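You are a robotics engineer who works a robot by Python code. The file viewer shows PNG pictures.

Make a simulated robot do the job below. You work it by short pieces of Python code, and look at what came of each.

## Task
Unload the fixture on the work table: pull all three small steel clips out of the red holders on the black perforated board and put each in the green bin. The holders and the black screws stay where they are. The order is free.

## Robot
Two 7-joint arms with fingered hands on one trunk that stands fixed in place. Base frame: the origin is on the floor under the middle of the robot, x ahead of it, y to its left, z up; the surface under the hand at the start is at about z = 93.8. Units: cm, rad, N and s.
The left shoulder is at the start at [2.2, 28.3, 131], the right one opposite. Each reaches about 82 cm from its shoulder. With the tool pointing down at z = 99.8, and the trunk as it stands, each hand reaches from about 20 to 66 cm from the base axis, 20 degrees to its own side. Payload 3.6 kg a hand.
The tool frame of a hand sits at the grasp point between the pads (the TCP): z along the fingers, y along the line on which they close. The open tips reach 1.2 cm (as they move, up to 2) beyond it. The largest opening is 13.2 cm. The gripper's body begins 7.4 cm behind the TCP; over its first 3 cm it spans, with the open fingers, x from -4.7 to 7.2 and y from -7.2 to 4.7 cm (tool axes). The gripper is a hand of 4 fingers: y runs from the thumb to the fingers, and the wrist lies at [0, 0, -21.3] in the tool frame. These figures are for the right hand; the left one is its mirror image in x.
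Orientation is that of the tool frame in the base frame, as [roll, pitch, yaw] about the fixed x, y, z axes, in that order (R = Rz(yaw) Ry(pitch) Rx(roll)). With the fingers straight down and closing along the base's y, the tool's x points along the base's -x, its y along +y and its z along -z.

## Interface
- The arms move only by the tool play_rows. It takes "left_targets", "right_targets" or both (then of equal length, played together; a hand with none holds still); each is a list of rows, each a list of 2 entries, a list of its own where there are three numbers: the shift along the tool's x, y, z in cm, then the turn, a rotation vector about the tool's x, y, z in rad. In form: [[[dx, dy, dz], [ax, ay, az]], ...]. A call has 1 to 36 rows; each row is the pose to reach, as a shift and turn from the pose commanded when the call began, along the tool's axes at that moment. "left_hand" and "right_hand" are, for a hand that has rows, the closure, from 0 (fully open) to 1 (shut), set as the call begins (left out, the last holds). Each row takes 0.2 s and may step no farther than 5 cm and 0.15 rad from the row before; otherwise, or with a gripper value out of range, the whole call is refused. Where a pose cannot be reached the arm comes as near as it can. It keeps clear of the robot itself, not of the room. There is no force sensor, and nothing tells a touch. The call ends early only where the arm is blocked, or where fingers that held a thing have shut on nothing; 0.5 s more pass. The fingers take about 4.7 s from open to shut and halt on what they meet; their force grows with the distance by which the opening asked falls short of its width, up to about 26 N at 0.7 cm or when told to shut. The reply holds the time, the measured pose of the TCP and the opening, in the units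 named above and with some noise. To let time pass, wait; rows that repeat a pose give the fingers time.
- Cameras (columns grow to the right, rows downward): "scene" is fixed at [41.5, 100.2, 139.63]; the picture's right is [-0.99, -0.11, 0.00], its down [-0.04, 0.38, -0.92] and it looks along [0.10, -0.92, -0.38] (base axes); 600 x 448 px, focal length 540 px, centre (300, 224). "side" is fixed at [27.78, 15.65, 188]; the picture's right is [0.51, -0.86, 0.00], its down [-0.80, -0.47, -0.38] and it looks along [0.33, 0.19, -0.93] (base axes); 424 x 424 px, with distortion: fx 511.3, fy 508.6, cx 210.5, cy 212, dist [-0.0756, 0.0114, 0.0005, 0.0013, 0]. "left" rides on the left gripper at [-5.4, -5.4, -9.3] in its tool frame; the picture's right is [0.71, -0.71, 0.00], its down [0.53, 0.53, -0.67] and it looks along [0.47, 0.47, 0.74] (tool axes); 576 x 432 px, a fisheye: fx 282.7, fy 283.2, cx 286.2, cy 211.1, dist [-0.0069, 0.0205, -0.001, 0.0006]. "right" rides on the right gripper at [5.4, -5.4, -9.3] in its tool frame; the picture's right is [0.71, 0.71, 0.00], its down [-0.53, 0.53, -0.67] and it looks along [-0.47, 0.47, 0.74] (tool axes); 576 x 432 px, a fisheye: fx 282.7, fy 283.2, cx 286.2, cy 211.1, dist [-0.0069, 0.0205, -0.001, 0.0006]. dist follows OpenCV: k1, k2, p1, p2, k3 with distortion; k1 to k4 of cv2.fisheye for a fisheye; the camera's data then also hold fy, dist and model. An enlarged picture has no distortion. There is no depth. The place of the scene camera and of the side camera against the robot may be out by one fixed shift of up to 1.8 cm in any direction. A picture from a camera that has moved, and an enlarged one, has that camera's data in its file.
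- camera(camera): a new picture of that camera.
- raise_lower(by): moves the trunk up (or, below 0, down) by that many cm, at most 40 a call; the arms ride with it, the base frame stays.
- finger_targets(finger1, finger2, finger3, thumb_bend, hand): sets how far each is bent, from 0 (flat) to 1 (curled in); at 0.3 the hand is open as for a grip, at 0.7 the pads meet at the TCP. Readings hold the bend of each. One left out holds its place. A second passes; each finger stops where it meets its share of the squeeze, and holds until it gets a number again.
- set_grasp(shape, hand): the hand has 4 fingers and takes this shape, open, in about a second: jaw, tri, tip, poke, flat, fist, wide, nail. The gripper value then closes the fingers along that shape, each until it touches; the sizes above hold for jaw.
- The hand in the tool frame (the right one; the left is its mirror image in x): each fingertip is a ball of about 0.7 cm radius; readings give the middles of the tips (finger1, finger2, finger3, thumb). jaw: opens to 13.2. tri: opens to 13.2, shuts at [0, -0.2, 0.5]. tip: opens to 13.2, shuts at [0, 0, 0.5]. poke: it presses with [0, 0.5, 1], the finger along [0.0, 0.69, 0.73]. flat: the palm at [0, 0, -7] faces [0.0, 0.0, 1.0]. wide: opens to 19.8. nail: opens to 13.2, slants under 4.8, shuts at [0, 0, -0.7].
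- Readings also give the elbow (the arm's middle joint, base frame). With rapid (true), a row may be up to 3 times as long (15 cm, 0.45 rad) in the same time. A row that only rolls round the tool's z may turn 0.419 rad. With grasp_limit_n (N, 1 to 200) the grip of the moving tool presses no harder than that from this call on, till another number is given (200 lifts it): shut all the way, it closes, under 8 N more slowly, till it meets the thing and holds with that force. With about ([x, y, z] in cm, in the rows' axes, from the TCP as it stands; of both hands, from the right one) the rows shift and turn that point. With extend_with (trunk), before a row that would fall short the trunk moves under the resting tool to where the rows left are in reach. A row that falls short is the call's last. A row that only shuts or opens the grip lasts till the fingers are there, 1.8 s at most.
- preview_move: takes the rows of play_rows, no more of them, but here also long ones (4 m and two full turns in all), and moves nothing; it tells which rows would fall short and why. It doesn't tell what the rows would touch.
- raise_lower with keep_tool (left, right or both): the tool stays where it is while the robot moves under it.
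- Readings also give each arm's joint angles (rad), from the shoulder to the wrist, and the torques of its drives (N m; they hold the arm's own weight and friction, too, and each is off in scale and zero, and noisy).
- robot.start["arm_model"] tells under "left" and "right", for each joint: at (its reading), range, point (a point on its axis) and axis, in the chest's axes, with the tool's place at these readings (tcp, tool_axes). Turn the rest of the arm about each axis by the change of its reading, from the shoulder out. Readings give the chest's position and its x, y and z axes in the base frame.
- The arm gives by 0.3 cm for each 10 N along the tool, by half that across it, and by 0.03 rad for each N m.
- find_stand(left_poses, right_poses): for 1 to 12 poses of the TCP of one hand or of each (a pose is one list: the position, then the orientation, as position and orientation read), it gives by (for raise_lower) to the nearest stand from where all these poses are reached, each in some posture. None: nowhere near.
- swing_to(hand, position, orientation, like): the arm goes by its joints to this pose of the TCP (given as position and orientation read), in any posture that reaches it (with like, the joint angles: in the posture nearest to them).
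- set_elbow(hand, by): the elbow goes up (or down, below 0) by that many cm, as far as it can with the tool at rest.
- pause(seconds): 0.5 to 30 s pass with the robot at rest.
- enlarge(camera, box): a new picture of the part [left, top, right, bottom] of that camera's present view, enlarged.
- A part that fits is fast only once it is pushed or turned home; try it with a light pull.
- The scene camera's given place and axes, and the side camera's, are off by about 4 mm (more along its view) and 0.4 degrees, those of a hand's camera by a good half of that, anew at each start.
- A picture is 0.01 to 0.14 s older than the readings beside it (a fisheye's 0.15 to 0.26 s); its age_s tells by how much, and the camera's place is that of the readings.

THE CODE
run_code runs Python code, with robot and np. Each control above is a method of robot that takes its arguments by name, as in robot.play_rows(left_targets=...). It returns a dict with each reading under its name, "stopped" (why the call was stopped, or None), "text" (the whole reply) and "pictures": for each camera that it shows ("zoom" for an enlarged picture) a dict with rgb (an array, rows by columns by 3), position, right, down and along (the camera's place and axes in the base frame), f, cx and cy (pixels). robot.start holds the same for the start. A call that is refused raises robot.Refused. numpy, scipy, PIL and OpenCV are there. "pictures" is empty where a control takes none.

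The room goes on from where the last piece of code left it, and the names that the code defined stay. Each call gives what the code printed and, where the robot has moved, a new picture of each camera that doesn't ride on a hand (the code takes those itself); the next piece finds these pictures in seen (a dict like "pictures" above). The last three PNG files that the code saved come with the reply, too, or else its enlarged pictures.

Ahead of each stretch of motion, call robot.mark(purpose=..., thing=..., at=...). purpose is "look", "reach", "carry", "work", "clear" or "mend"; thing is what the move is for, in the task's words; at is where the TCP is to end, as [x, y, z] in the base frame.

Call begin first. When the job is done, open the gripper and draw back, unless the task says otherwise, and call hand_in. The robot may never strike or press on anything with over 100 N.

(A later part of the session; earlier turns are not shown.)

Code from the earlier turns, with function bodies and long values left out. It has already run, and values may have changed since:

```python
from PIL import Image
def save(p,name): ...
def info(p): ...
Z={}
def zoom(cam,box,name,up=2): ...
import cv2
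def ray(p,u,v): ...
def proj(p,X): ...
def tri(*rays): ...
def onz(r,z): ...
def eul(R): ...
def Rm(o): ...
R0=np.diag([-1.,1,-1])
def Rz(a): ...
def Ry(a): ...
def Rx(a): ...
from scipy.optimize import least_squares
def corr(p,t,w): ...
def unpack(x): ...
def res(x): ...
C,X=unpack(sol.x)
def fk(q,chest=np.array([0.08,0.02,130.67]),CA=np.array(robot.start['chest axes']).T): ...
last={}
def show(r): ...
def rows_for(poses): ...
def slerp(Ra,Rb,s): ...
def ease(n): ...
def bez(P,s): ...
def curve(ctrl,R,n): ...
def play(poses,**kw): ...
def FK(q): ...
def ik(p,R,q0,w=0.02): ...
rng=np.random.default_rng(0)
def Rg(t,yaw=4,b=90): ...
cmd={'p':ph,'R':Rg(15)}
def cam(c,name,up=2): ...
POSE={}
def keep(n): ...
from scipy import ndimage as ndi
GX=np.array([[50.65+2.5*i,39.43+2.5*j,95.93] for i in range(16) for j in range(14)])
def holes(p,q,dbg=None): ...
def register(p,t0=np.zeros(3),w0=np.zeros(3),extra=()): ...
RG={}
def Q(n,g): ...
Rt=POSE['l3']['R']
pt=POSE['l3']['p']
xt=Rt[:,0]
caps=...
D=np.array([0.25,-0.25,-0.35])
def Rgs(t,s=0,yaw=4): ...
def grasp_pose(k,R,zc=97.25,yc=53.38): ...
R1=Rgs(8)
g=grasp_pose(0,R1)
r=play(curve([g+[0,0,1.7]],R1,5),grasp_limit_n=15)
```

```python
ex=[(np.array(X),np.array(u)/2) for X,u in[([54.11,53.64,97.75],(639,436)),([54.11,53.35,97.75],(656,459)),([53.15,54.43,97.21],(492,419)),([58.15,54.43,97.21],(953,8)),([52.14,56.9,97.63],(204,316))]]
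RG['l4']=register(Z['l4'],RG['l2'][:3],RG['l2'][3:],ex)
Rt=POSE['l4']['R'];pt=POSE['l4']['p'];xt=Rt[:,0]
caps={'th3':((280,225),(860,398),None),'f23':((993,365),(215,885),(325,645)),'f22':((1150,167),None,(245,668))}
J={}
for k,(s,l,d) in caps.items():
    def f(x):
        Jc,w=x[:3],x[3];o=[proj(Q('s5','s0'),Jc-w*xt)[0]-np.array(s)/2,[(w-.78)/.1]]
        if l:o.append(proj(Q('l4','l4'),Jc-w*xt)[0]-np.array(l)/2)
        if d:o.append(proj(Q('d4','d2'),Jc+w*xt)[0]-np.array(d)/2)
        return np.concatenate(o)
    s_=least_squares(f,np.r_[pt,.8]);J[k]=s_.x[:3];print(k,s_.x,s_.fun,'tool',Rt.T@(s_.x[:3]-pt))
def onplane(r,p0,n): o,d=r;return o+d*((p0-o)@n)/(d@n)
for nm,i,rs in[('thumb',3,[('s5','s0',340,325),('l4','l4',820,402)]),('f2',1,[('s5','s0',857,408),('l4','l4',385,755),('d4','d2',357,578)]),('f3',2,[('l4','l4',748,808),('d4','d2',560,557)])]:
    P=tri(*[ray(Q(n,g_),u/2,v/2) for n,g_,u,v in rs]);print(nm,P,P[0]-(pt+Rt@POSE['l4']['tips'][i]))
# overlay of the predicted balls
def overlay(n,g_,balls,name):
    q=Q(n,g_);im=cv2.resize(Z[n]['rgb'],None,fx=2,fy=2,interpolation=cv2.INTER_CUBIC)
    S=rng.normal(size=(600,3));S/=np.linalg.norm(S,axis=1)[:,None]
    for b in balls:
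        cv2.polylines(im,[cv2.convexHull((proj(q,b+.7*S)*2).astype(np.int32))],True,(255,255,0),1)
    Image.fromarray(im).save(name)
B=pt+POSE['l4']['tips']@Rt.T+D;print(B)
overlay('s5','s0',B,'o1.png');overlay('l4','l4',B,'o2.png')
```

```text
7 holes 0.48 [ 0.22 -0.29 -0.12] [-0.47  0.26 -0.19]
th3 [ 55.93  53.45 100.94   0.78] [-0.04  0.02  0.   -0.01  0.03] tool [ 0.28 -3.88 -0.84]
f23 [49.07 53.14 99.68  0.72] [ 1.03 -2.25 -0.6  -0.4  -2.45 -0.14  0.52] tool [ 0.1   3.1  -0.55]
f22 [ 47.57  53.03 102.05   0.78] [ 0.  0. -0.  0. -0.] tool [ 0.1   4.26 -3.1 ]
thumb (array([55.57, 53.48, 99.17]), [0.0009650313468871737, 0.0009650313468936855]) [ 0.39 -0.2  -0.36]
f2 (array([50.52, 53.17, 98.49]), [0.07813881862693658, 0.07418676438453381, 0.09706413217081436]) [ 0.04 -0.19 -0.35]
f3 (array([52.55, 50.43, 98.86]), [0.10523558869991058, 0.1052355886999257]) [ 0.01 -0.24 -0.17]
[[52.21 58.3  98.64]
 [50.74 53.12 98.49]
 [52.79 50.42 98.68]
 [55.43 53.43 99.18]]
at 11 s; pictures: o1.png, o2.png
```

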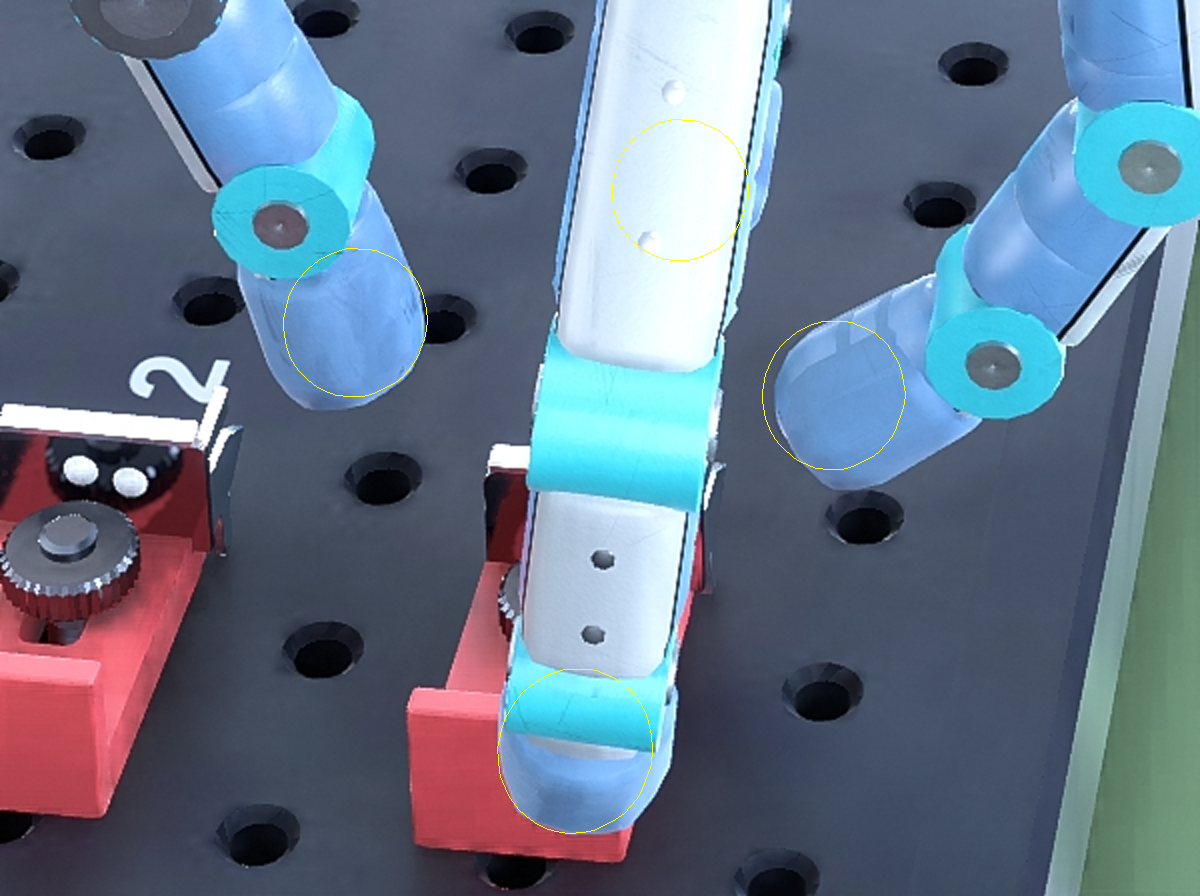

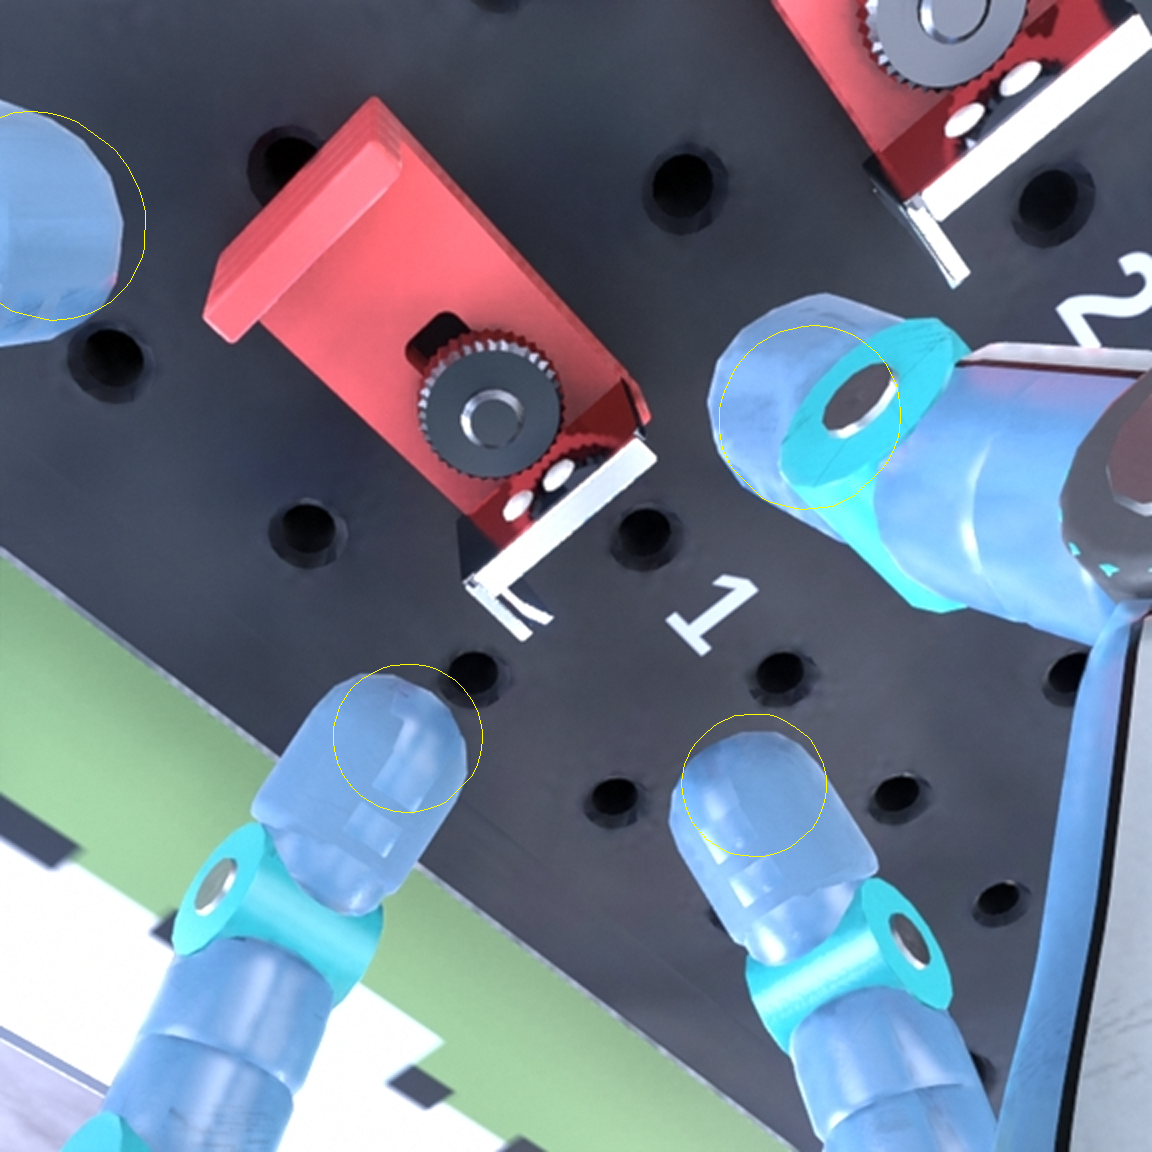

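```python
D=np.array([0.2,-0.2,-0.38])
def balls(): return np.array(last['left_position'])+np.array(last['left_fingertips'])@Rm(last['left_orientation']).T+D
g1=cmd['p']+[0,0.05,-1.5]
robot.mark(purpose='reach',thing='steel clip in holder 1',at=g1.tolist())
r=play(curve([g1],R1,4));print(balls())
b=balls()
if abs((b[1,0]+b[3,0])/2-53.06)<.2 and abs(b[3,1]-53.52)<.15 and 97.1<(b[1,2]+b[3,2])/2<97.45:
    r=robot.finger_targets(hand='left',finger2=0.70,thumb_bend=0.63);show(r);print(balls())
zoom('left',[200,100,380,280],'l5');keep('l5')
zoom('scene',[195,368,295,448],'s5')
```

```text
{'stopped': None, 't': 12.0, 'left_position': [52.15, 53.54, 98.19], 'left_orientation': [-3.002, 0.002, -1.498], 'left_finger_gap': 4.26, 'left_bend': [0.44, 0.63, 0.57, 0.56], 'left_fingertips': [[-5.08, -0.05, 0.6], [-0.02, 1.8, 0.48], [2.82, -0.06, 0.55], [0.01, -2.95, 0.45]], 'left_joint angles': [1.021, 1.34, -0.944, 1.279, -1.606, 1.426, 0.229], 'left_joint torques': [7.23, 7.36, 5.89, 0.42, -0.13, -0.3, -0.05], 'left_elbow': [20.05, 55.04, 119.75], 'chest position': [0.43, -0.04, 118.81]}
cmd [52.17 53.63 98.21] err [-0.02 -0.09 -0.02] [0.11 0.01 0.17]
[[52.11 58.42 97.23]
 [50.64 53.24 97.08]
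 [52.69 50.54 97.27]
 [55.33 53.55 97.77]]
{'stopped': None, 't': 13.2, 'left_position': [52.04, 53.65, 98.21], 'left_orientation': [-3.002, 0.002, -1.498], 'left_finger_gap': 3.76, 'left_bend': [0.44, 0.64, 0.57, 0.63], 'left_fingertips': [[-5.08, -0.05, 0.6], [-0.06, 1.41, 0.82], [2.82, -0.06, 0.55], [-0.07, -1.81, 0.53]], 'left_joint angles': [1.023, 1.342, -0.944, 1.279, -1.606, 1.428, 0.229], 'left_joint torques': [7.39, 7.95, 5.5, 0.43, 0.03, -0.14, -0.08], 'left_elbow': [20.05, 55.04, 119.75], 'chest position': [0.41, -0.04, 118.82]}
[[52.   58.53 97.25]
 [50.96 53.42 96.82]
 [52.58 50.65 97.29]
 [54.1  53.66 97.56]]
l5 2.92 times; it has an f, cx and cy of its own (576, 576, 3) 825.4 274.7 359.3
s5 5.60 times; it has an f, cx and cy of its own (448, 600, 3) 3026.0 608.0 -806.4
at 13 s; pictures: scene, side, l5.png, s5.png
```

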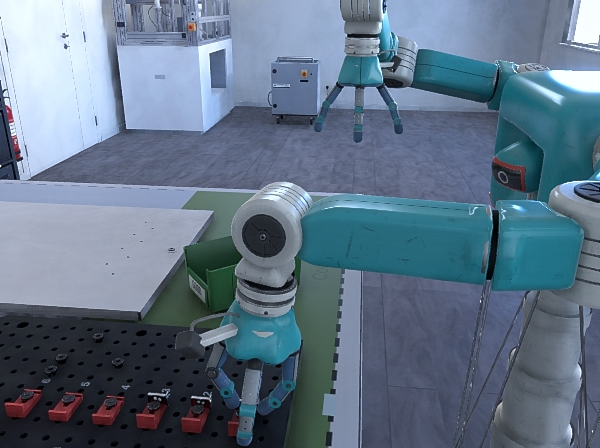

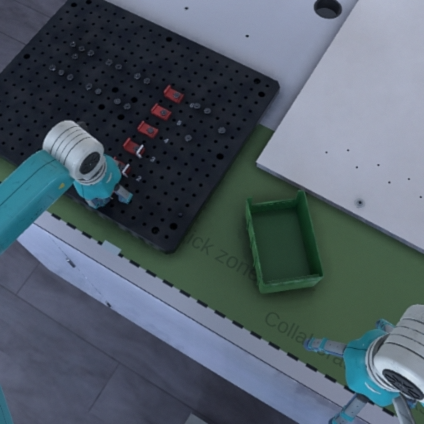

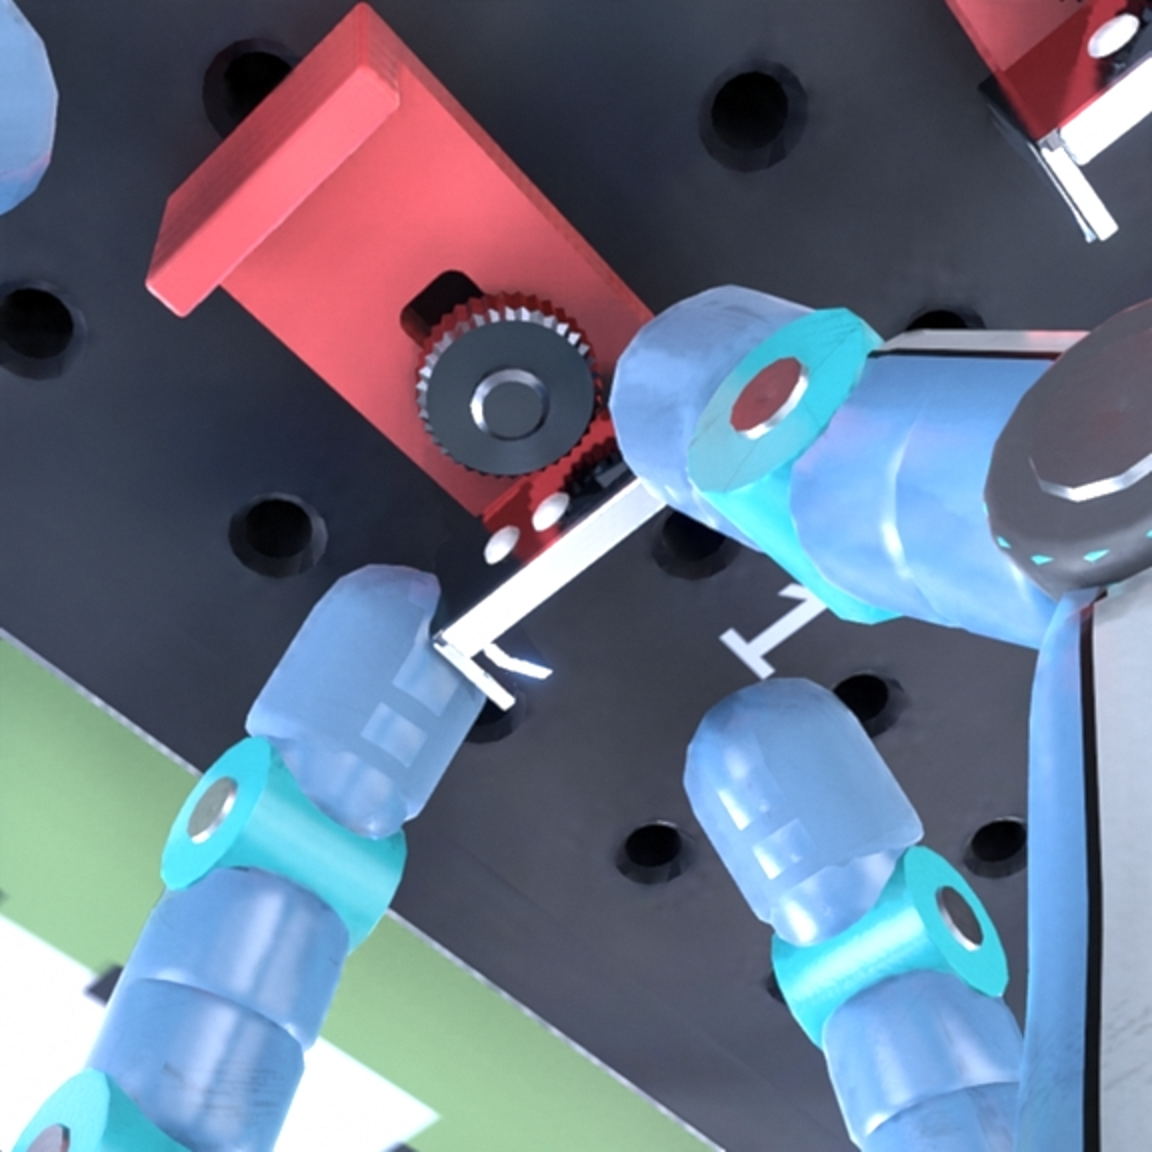

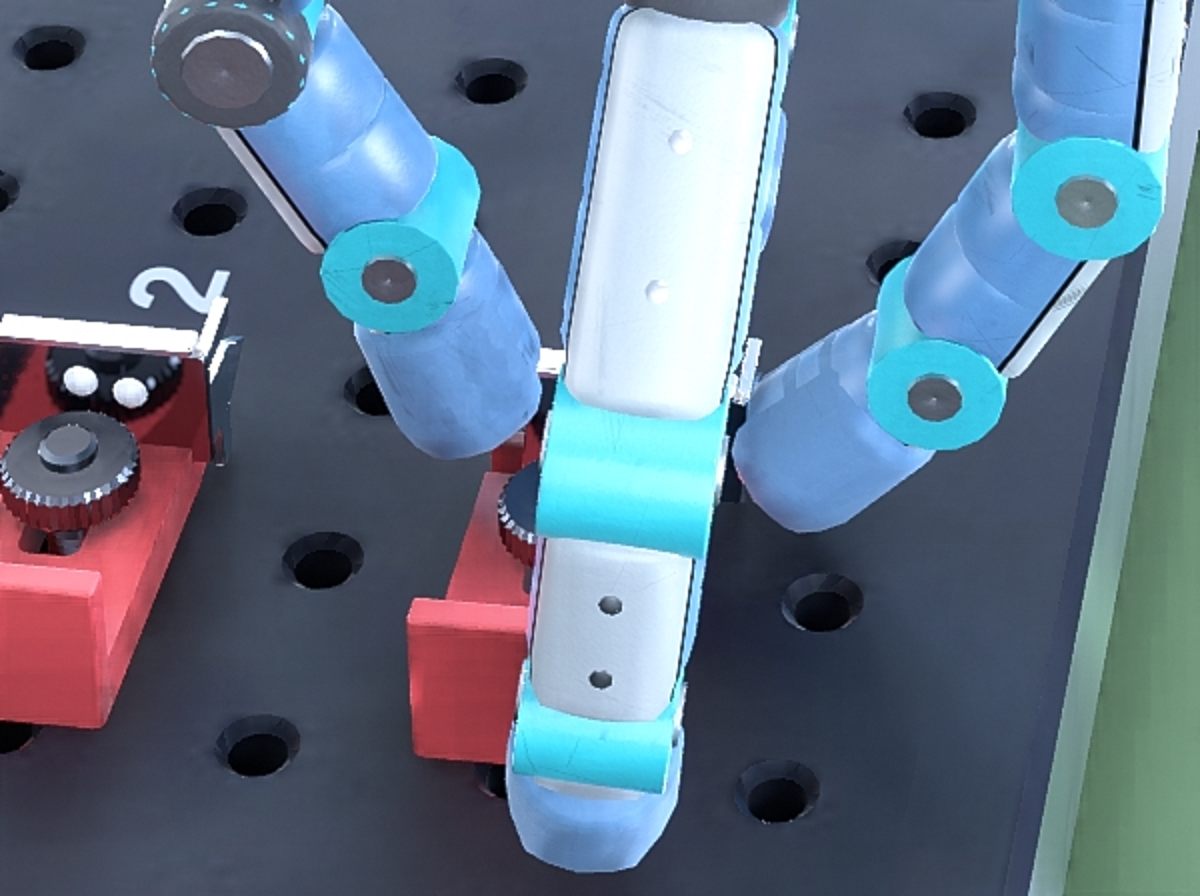

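```python
up=cmd['p']+[0,0,3.0]
robot.mark(purpose='work',thing='steel clip in holder 1',at=up.tolist())
r=play(curve([up],R1,7));print(balls())
zoom('left',[200,90,380,270],'l6');keep('l6')
zoom('scene',[195,360,295,440],'s6')
zoom('side',[75,150,145,220],'d6')
```

```text
{'stopped': None, 't': 15.0, 'left_position': [52.13, 53.56, 101.11], 'left_orientation': [-3.002, 0.002, -1.498], 'left_finger_gap': 3.78, 'left_bend': [0.44, 0.67, 0.57, 0.63], 'left_fingertips': [[-5.08, -0.05, 0.6], [-0.01, 0.84, 0.72], [2.82, -0.06, 0.55], [-0.07, -1.81, 0.53]], 'left_joint angles': [1.068, 1.361, -0.93, 1.283, -1.592, 1.487, 0.227], 'left_joint torques': [7.73, 7.06, 5.79, -0.11, -0.16, -0.24, -0.11], 'left_elbow': [19.94, 55.04, 120.85], 'chest position': [0.43, -0.03, 118.81]}
cmd [ 52.17  53.63 101.21] err [-0.04 -0.07 -0.1 ] [0.11 0.01 0.17]
[[ 52.09  58.44 100.15]
 [ 51.6   53.32  99.9 ]
 [ 52.67  50.56 100.19]
 [ 54.19  53.57 100.46]]
l6 2.89 times; it has an f, cx and cy of its own (576, 576, 3) 816.8 274.8 392.3
s6 5.60 times; it has an f, cx and cy of its own (448, 600, 3) 3026.0 608.0 -761.6
d6 5.98 times; it has an f, cx and cy of its own (424, 424, 3) 3057.9 816.3 375.6
at 15 s; pictures: scene, side, l6.png, s6.png, d6.png
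```

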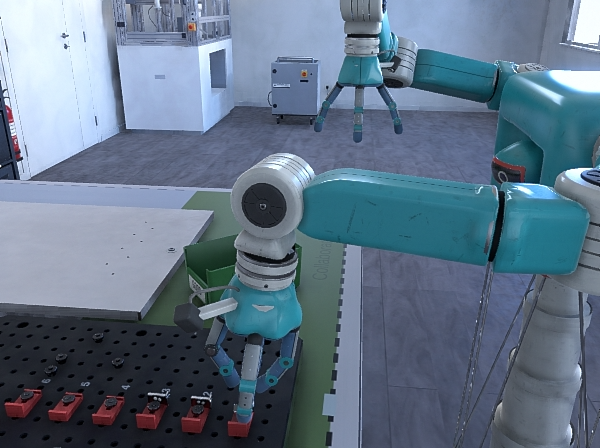

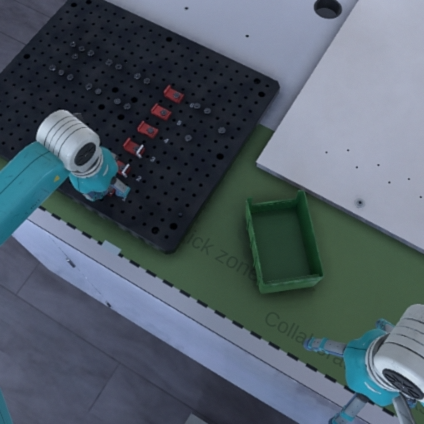

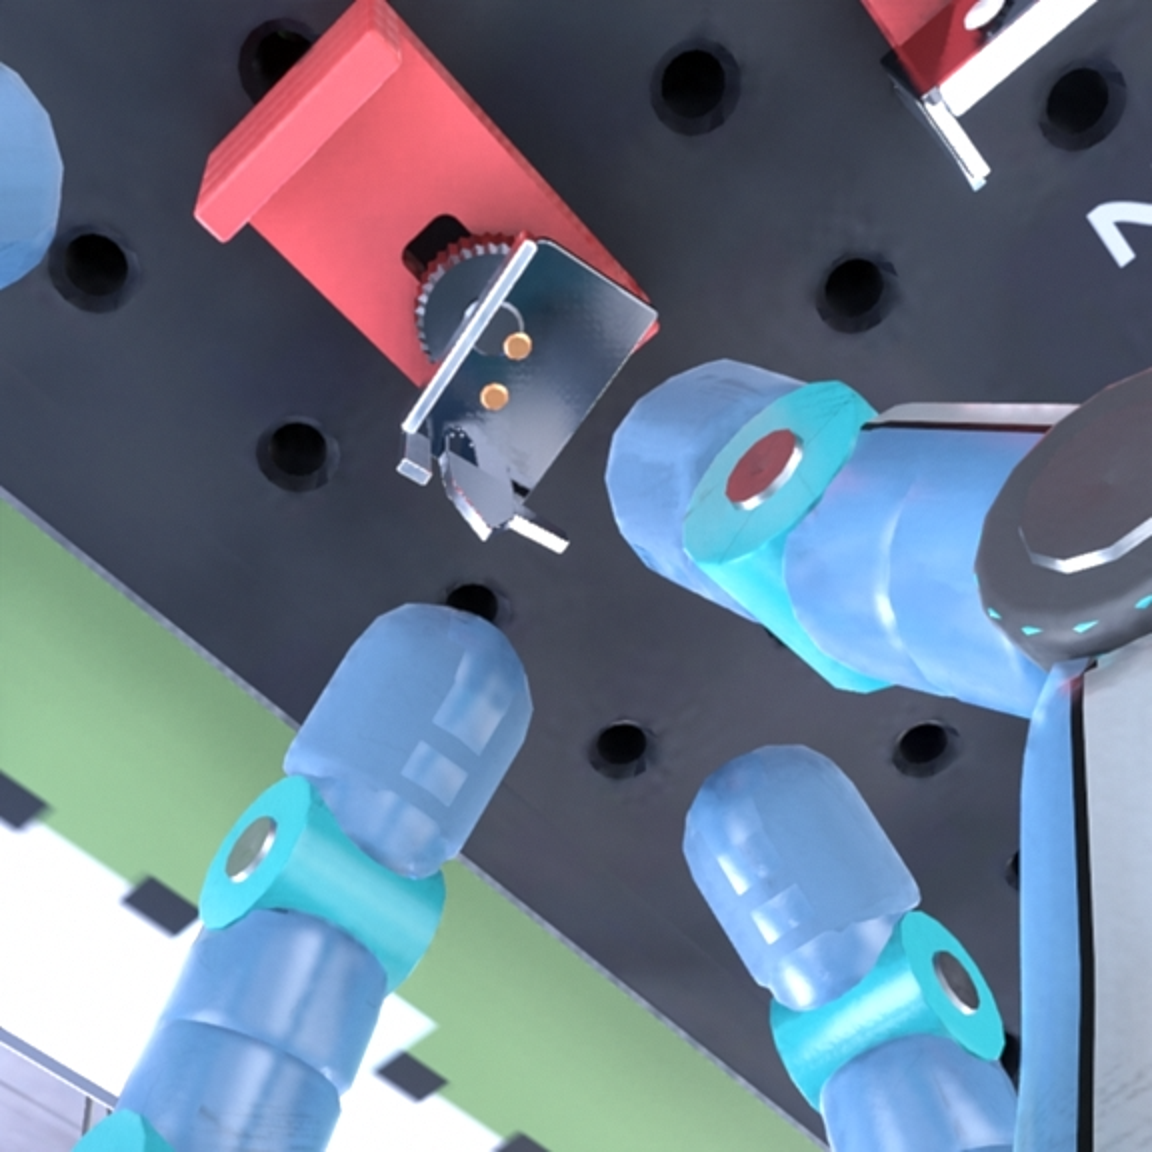

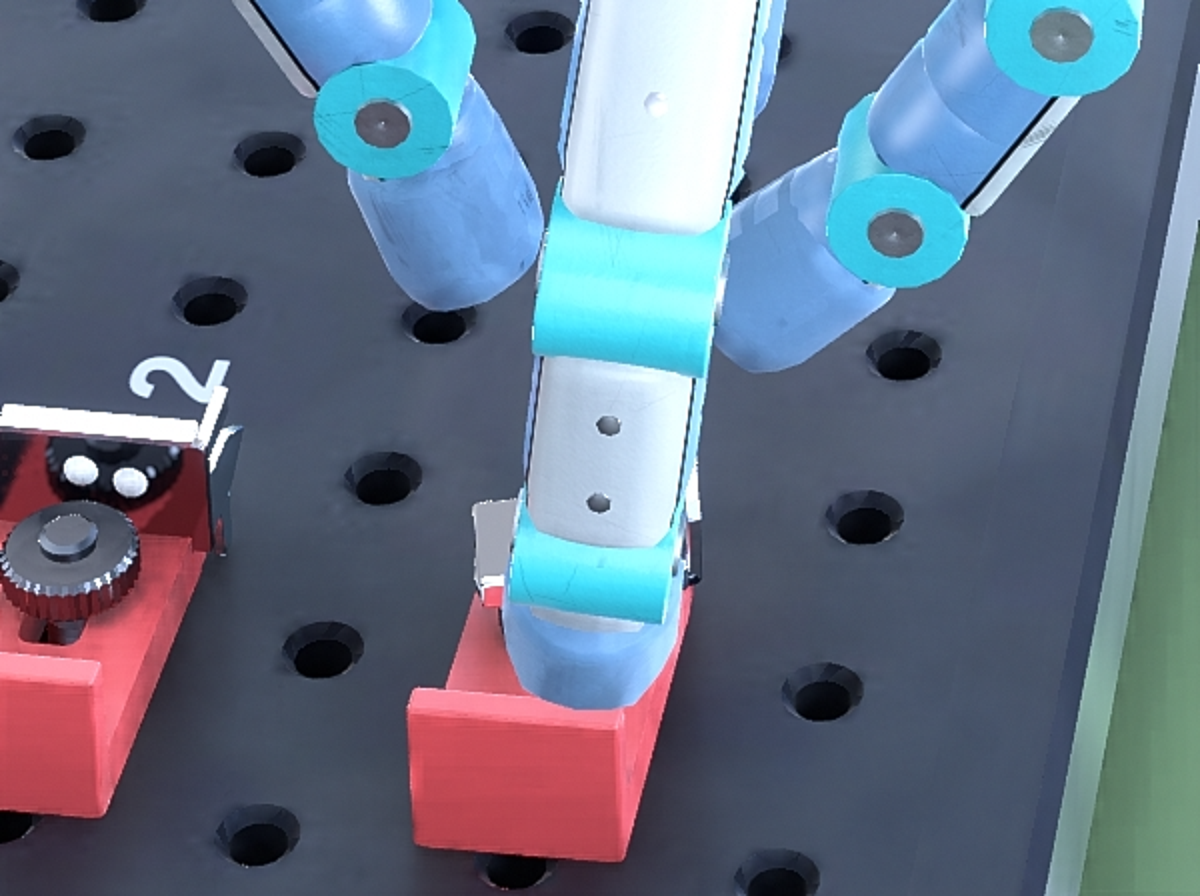

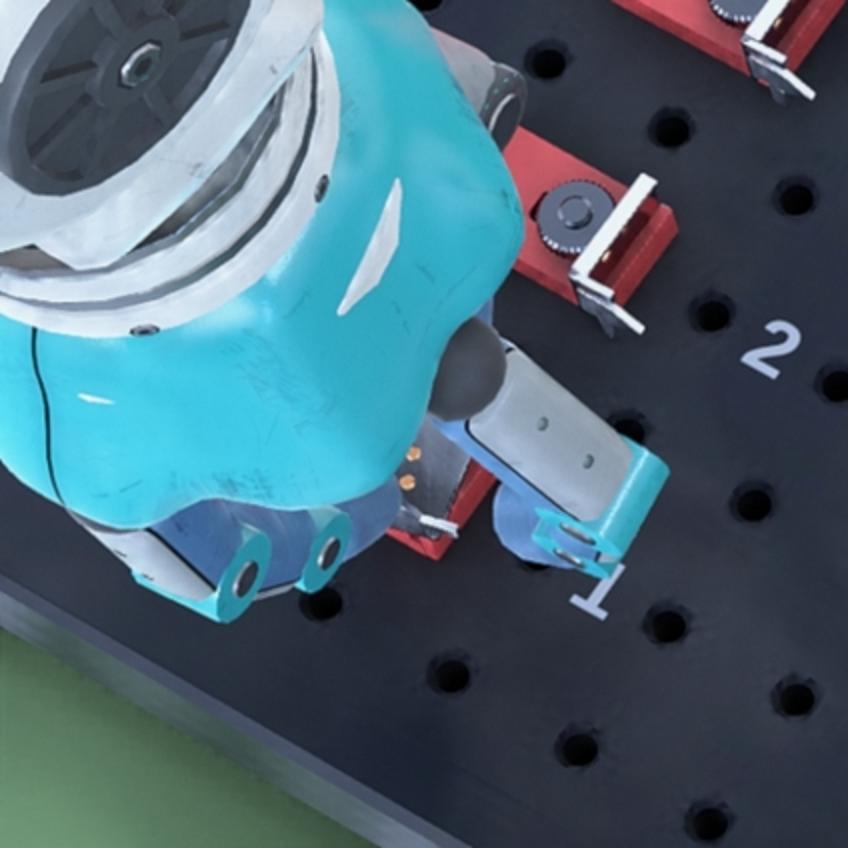

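```python
zoom('left',[200,90,380,270],'l6')
ex=[(np.array(X),np.array(u)/2) for X,u in[([52.14,56.9,97.63],(196,212))]]
RG['l6']=register(Z['l6'],RG['l4'][:3],RG['l4'][3:],ex)
zoom('left',[180,20,440,280],'l6w');RG['l6w']=register(Z['l6w'],RG['l4'][:3],RG['l4'][3:])
zoom('left',[245,120,320,195],'l7')
zoom('scene',[220,385,270,425],'s7')
zoom('side',[100,178,124,202],'d7')
```

```text
l6 2.89 times; it has an f, cx and cy of its own (576, 576, 3) 816.8 274.8 392.3
4 holes 0.16 [ 0.24 -0.22 -0.32] [-0.39 -0.08 -0.12]
l6w 1.69 times; it has an f, cx and cy of its own (576, 576, 3) 478.7 225.6 438.8
12 holes 0.11 [ 0.3  -0.37 -0.27] [ 0.17  0.09 -0.16]
l7 7.30 times; it has an f, cx and cy of its own (576, 576, 3) 2064.8 316.4 693.1
s7 11.20 times; it has an f, cx and cy of its own (448, 600, 3) 6052.0 916.0 -1803.2
d7 15.35 times; it has an f, cx and cy of its own (424, 424, 3) 7848.7 1730.0 553.0
at 15 s; pictures: l7.png, s7.png, d7.png
```

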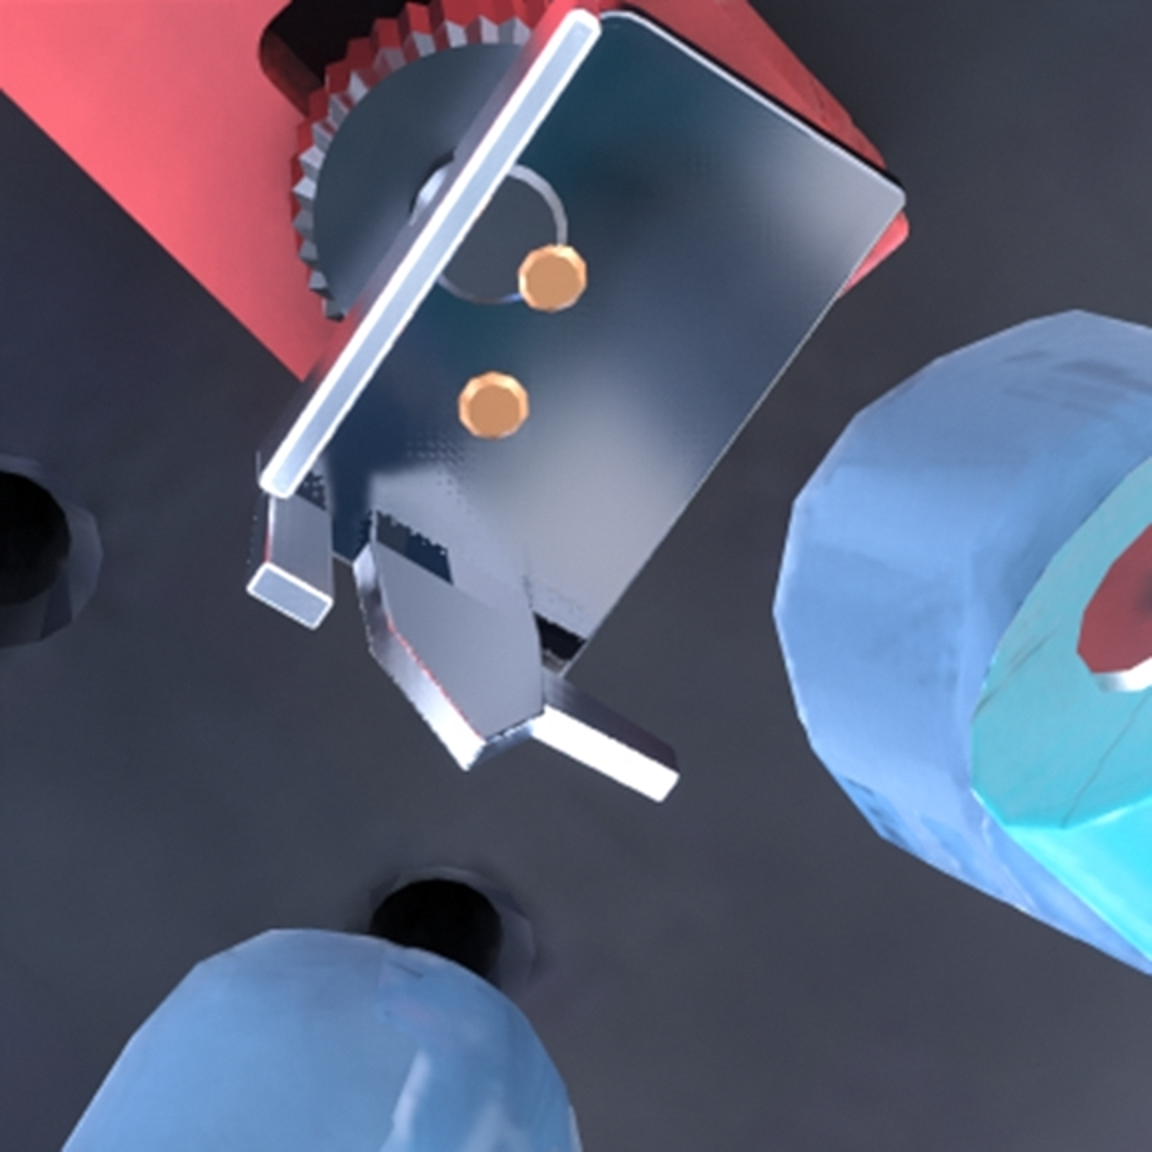

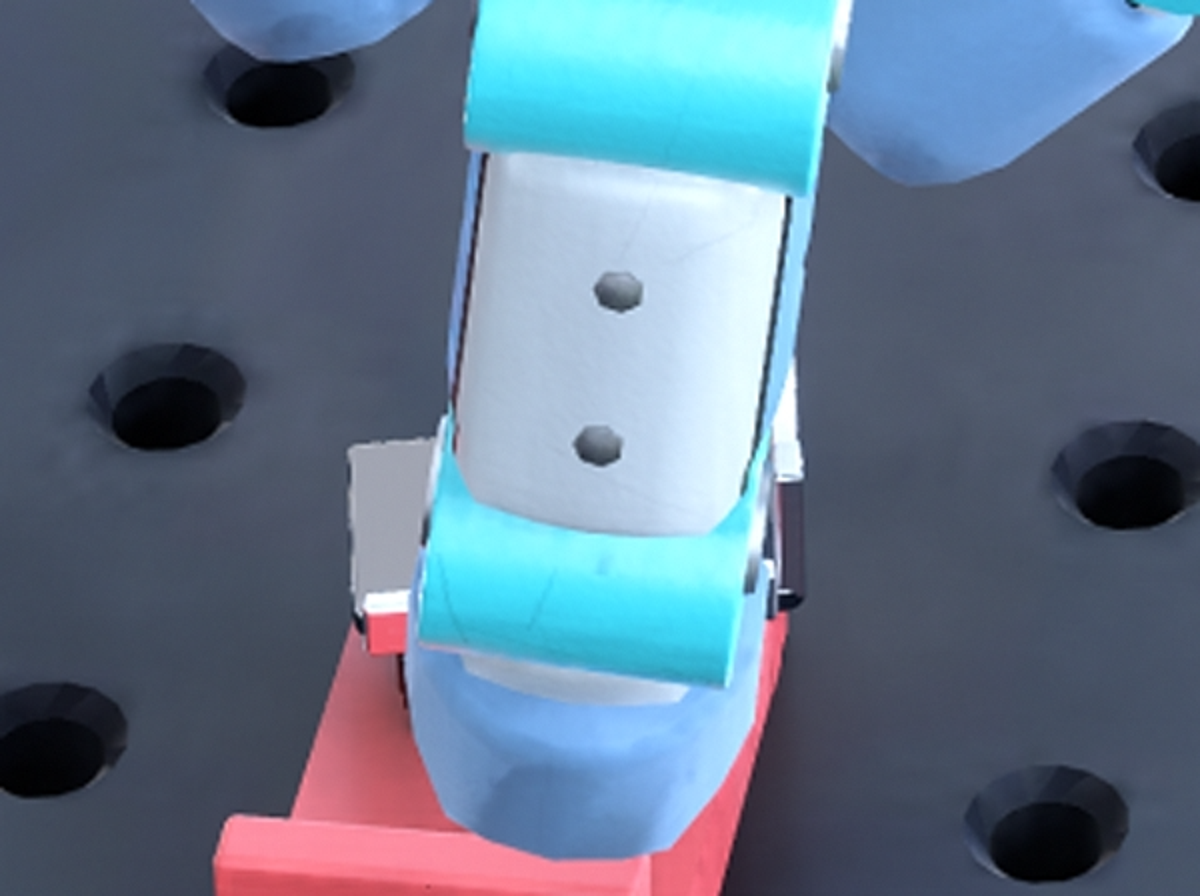

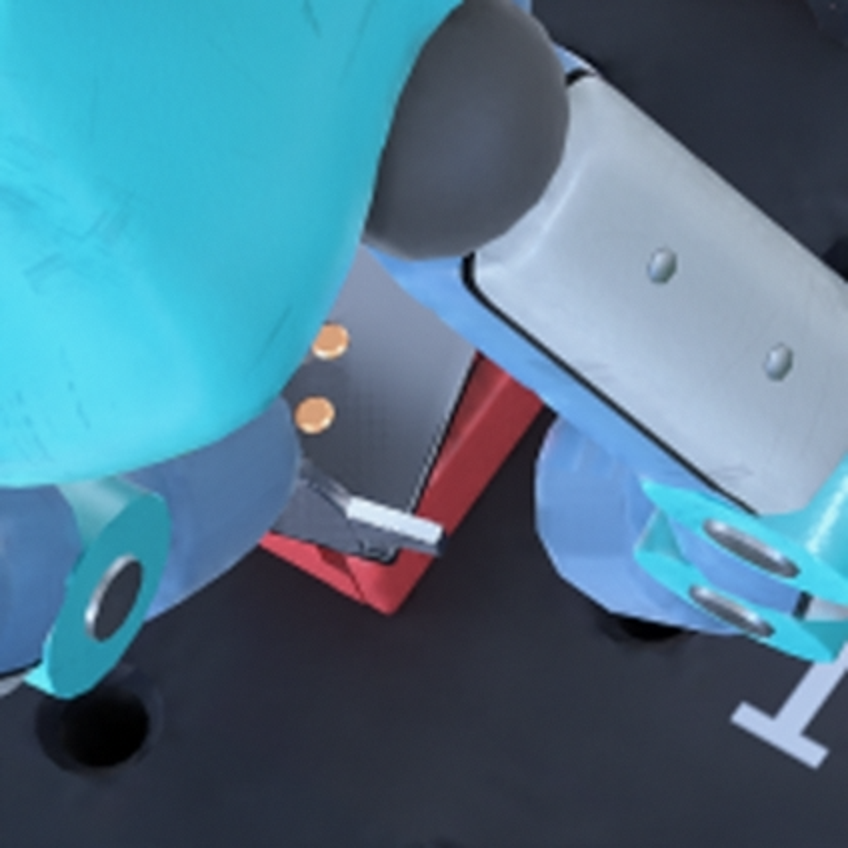

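```python
F={'corner -y+x':[('l7',903,198),('s7',349,447)],'lip end top':[('l7',585,18),('s7',366,603)],'rivet1':[('l7',552,278),('d7',329,340)],'rivet2':[('l7',493,405),('d7',314,413)],
'prong tip':[('l7',670,787),('d7',441,533)],'prong root':[('l7',541,718),('d7',350,507)],'tab top':[('l7',258,578),('s7',790,479)],'corner -y-x':[('l7',560,675),('d7',398,553)]}
for k,v in F.items(): print(k,*tri(*[ray(Q(n,{'l':'l6w','s':'s0','d':'d2'}[n[0]]),a/2,b/2) for n,a,b in v]))
for nm,uv,z in[('lip near end',(277,485),97.55),('plate +y+x',(615,12),97.35)]: print(nm,onz(ray(Q('l7','l6w'),uv[0]/2,uv[1]/2),z))
# empty holder 4 lip
zoom('side',[135,115,163,143],'d8');zoom('scene',[88,388,132,428],'s8')
zoom('side',[118,133,148,163],'d9')
```

```text
corner -y+x [54.27 53.53 97.18] [0.026203143383764723, 0.026203143383754873]
lip end top [53.9  54.79 97.34] [0.019855496016682538, 0.01985549601668018]
rivet1 [53.2  54.17 97.28] [0.0035674136187397827, 0.0035674136187607624]
rivet2 [52.74 53.97 97.27] [0.005173543392384728, 0.00517354339238547]
prong tip [52.33 52.62 97.74] [0.008977023565540726, 0.008977023565543587]
prong root [52.19 53.18 97.79] [0.0041673414528138955, 0.0041673414528035175]
tab top [51.89 54.3  97.88] [0.023033072315664593, 0.02303307231566794]
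corner -y-x [52.22 53.   97.22] [0.025692376599389857, 0.025692376599401254]
lip near end [52.06 54.37 97.55]
plate +y+x [53.97 54.73 97.35]
d8 14.90 times; it has an f, cx and cy of its own (424, 424, 3) 7617.8 1132.3 1460.2
s8 11.20 times; it has an f, cx and cy of its own (448, 600, 3) 6052.0 2428.0 -1836.8
d9 13.92 times; it has an f, cx and cy of its own (424, 424, 3) 7115.5 1295.2 1111.1
at 15 s; pictures: d8.png, s8.png, d9.png
```

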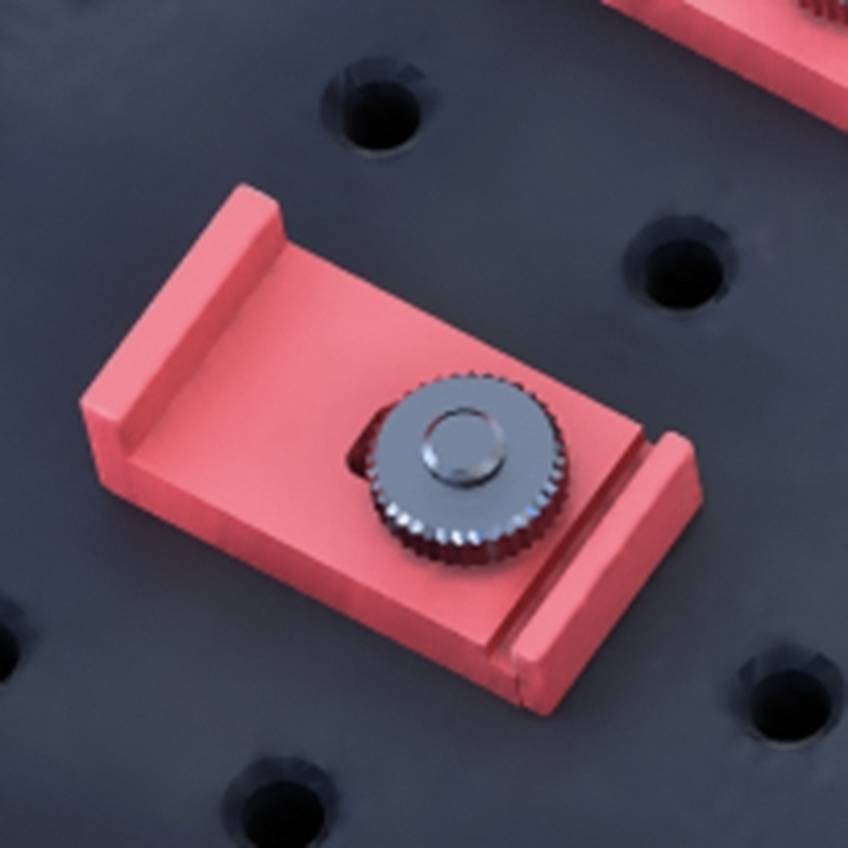

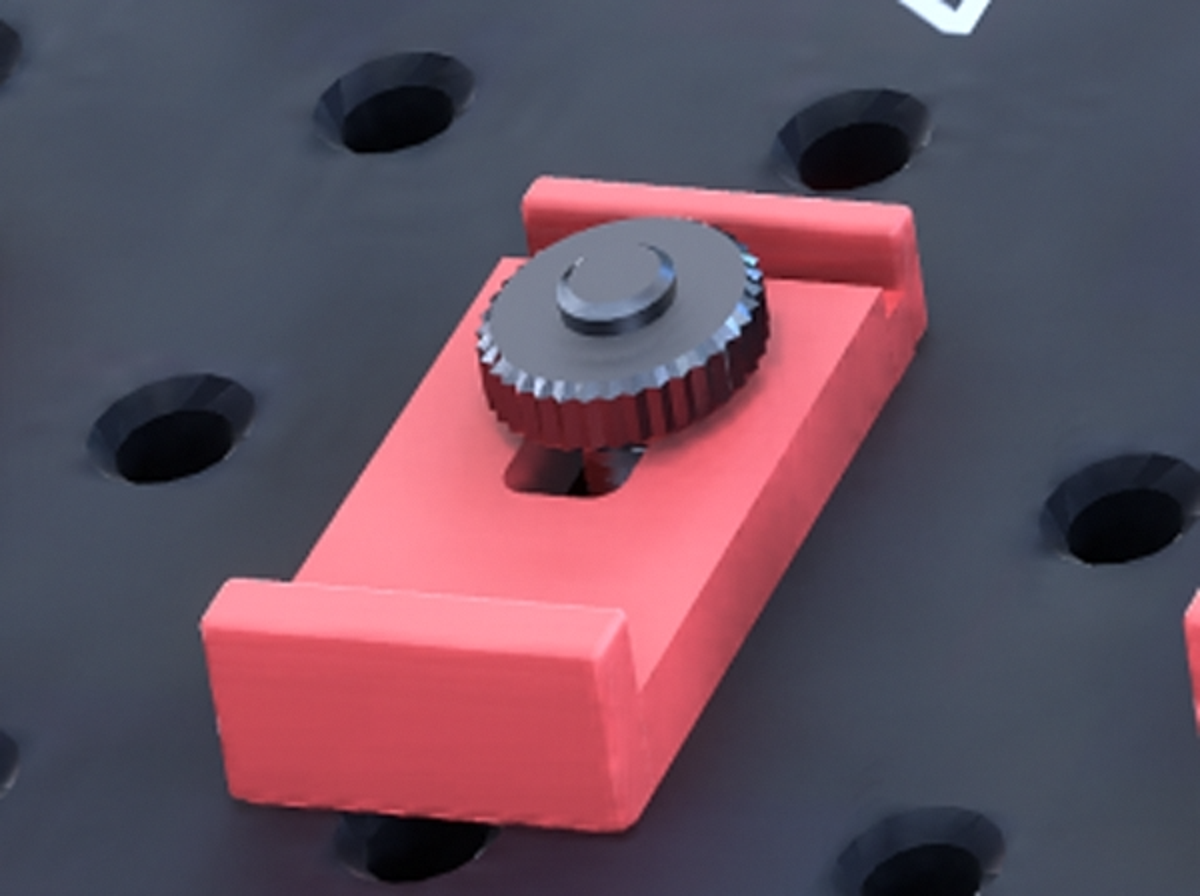

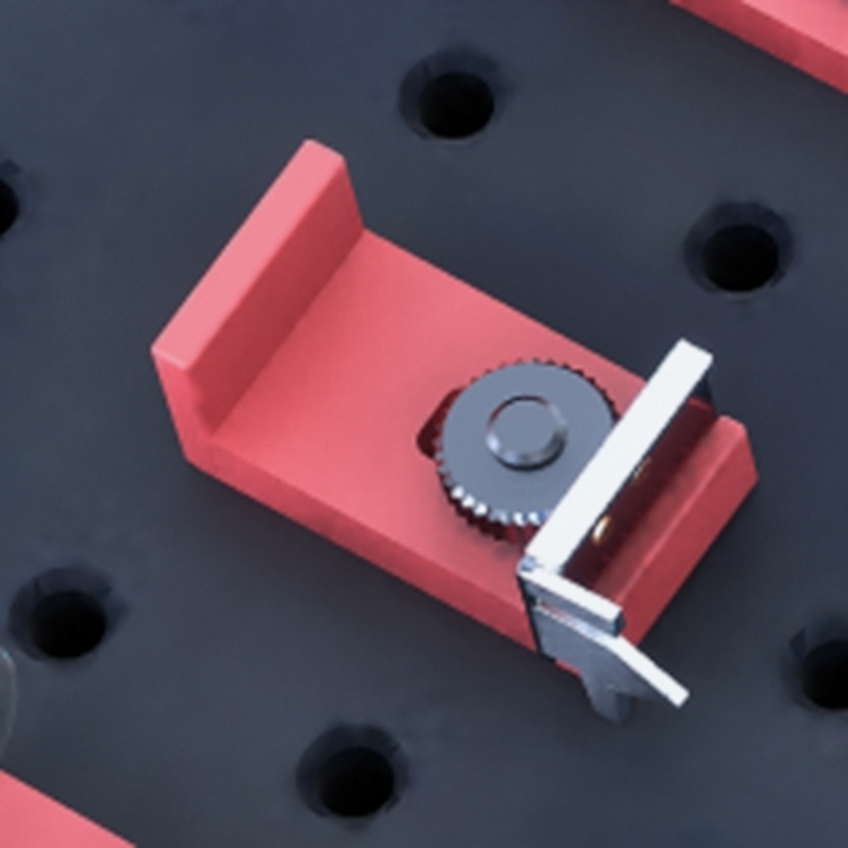

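```python
ex=[(np.array(X),np.array(u)/2) for X,u in[([52.14,56.9,97.63],(147,284)),([53.15,54.43,97.21],(510,403)),([57.06,52.78,97.74],(1109,234)),([50.65,54.43,95.93],(277,529)),([55.65,54.43,95.93],(750,110)),([50.65,56.93,95.93],(37,324)),([50.65,49.43,95.93],(655,845))]]
RG['l5']=register(Z['l5'],RG['l6w'][:3],RG['l6w'][3:],ex)
q=Q('l5','l5')
for nm,uv in[('flange outer corner',(433,645)),('tab end',(503,708)),('top edge +y',(637,479)),('top edge -y',(667,505))]: print(nm,onz(ray(q,uv[0]/2,uv[1]/2),97.74))
P5=POSE['l5'];B=P5['cp']+[-.04,-.06,-.05]+P5['tips']@P5['R'].T+D;print(B)
xt=P5['R'][:,0]
for nm,s,l in[('th3',(389,279),(770,397)),('f23',(935,399),(212,810))]:
    P,e=tri(ray(Q('s5','s0'),s[0]/2,s[1]/2),ray(q,l[0]/2,l[1]/2));print(nm,P+.76*xt,e)
overlay('s5','s0',B,'o1.png');overlay('l5','l5',B,'o2.png')
```

```text
8 holes 0.55 [ 0.38 -0.39 -0.17] [ 0.04  0.58 -0.34]
flange outer corner [51.54 53.59 97.74]
tab end [51.52 52.78 97.74]
top edge +y [53.56 53.59 97.74]
top edge -y [53.59 53.28 97.74]
[[52.09 58.45 97.2 ]
 [51.04 53.34 96.77]
 [52.67 50.57 97.24]
 [54.18 53.58 97.51]]
th3 [54.93 53.53 99.37] [0.0038276096035292874, 0.0038276096035368113]
f23 [49.63 53.24 98.25] [0.046052047999094146, 0.04605204799909581]
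at 15 s; pictures: o1.png, o2.png
```

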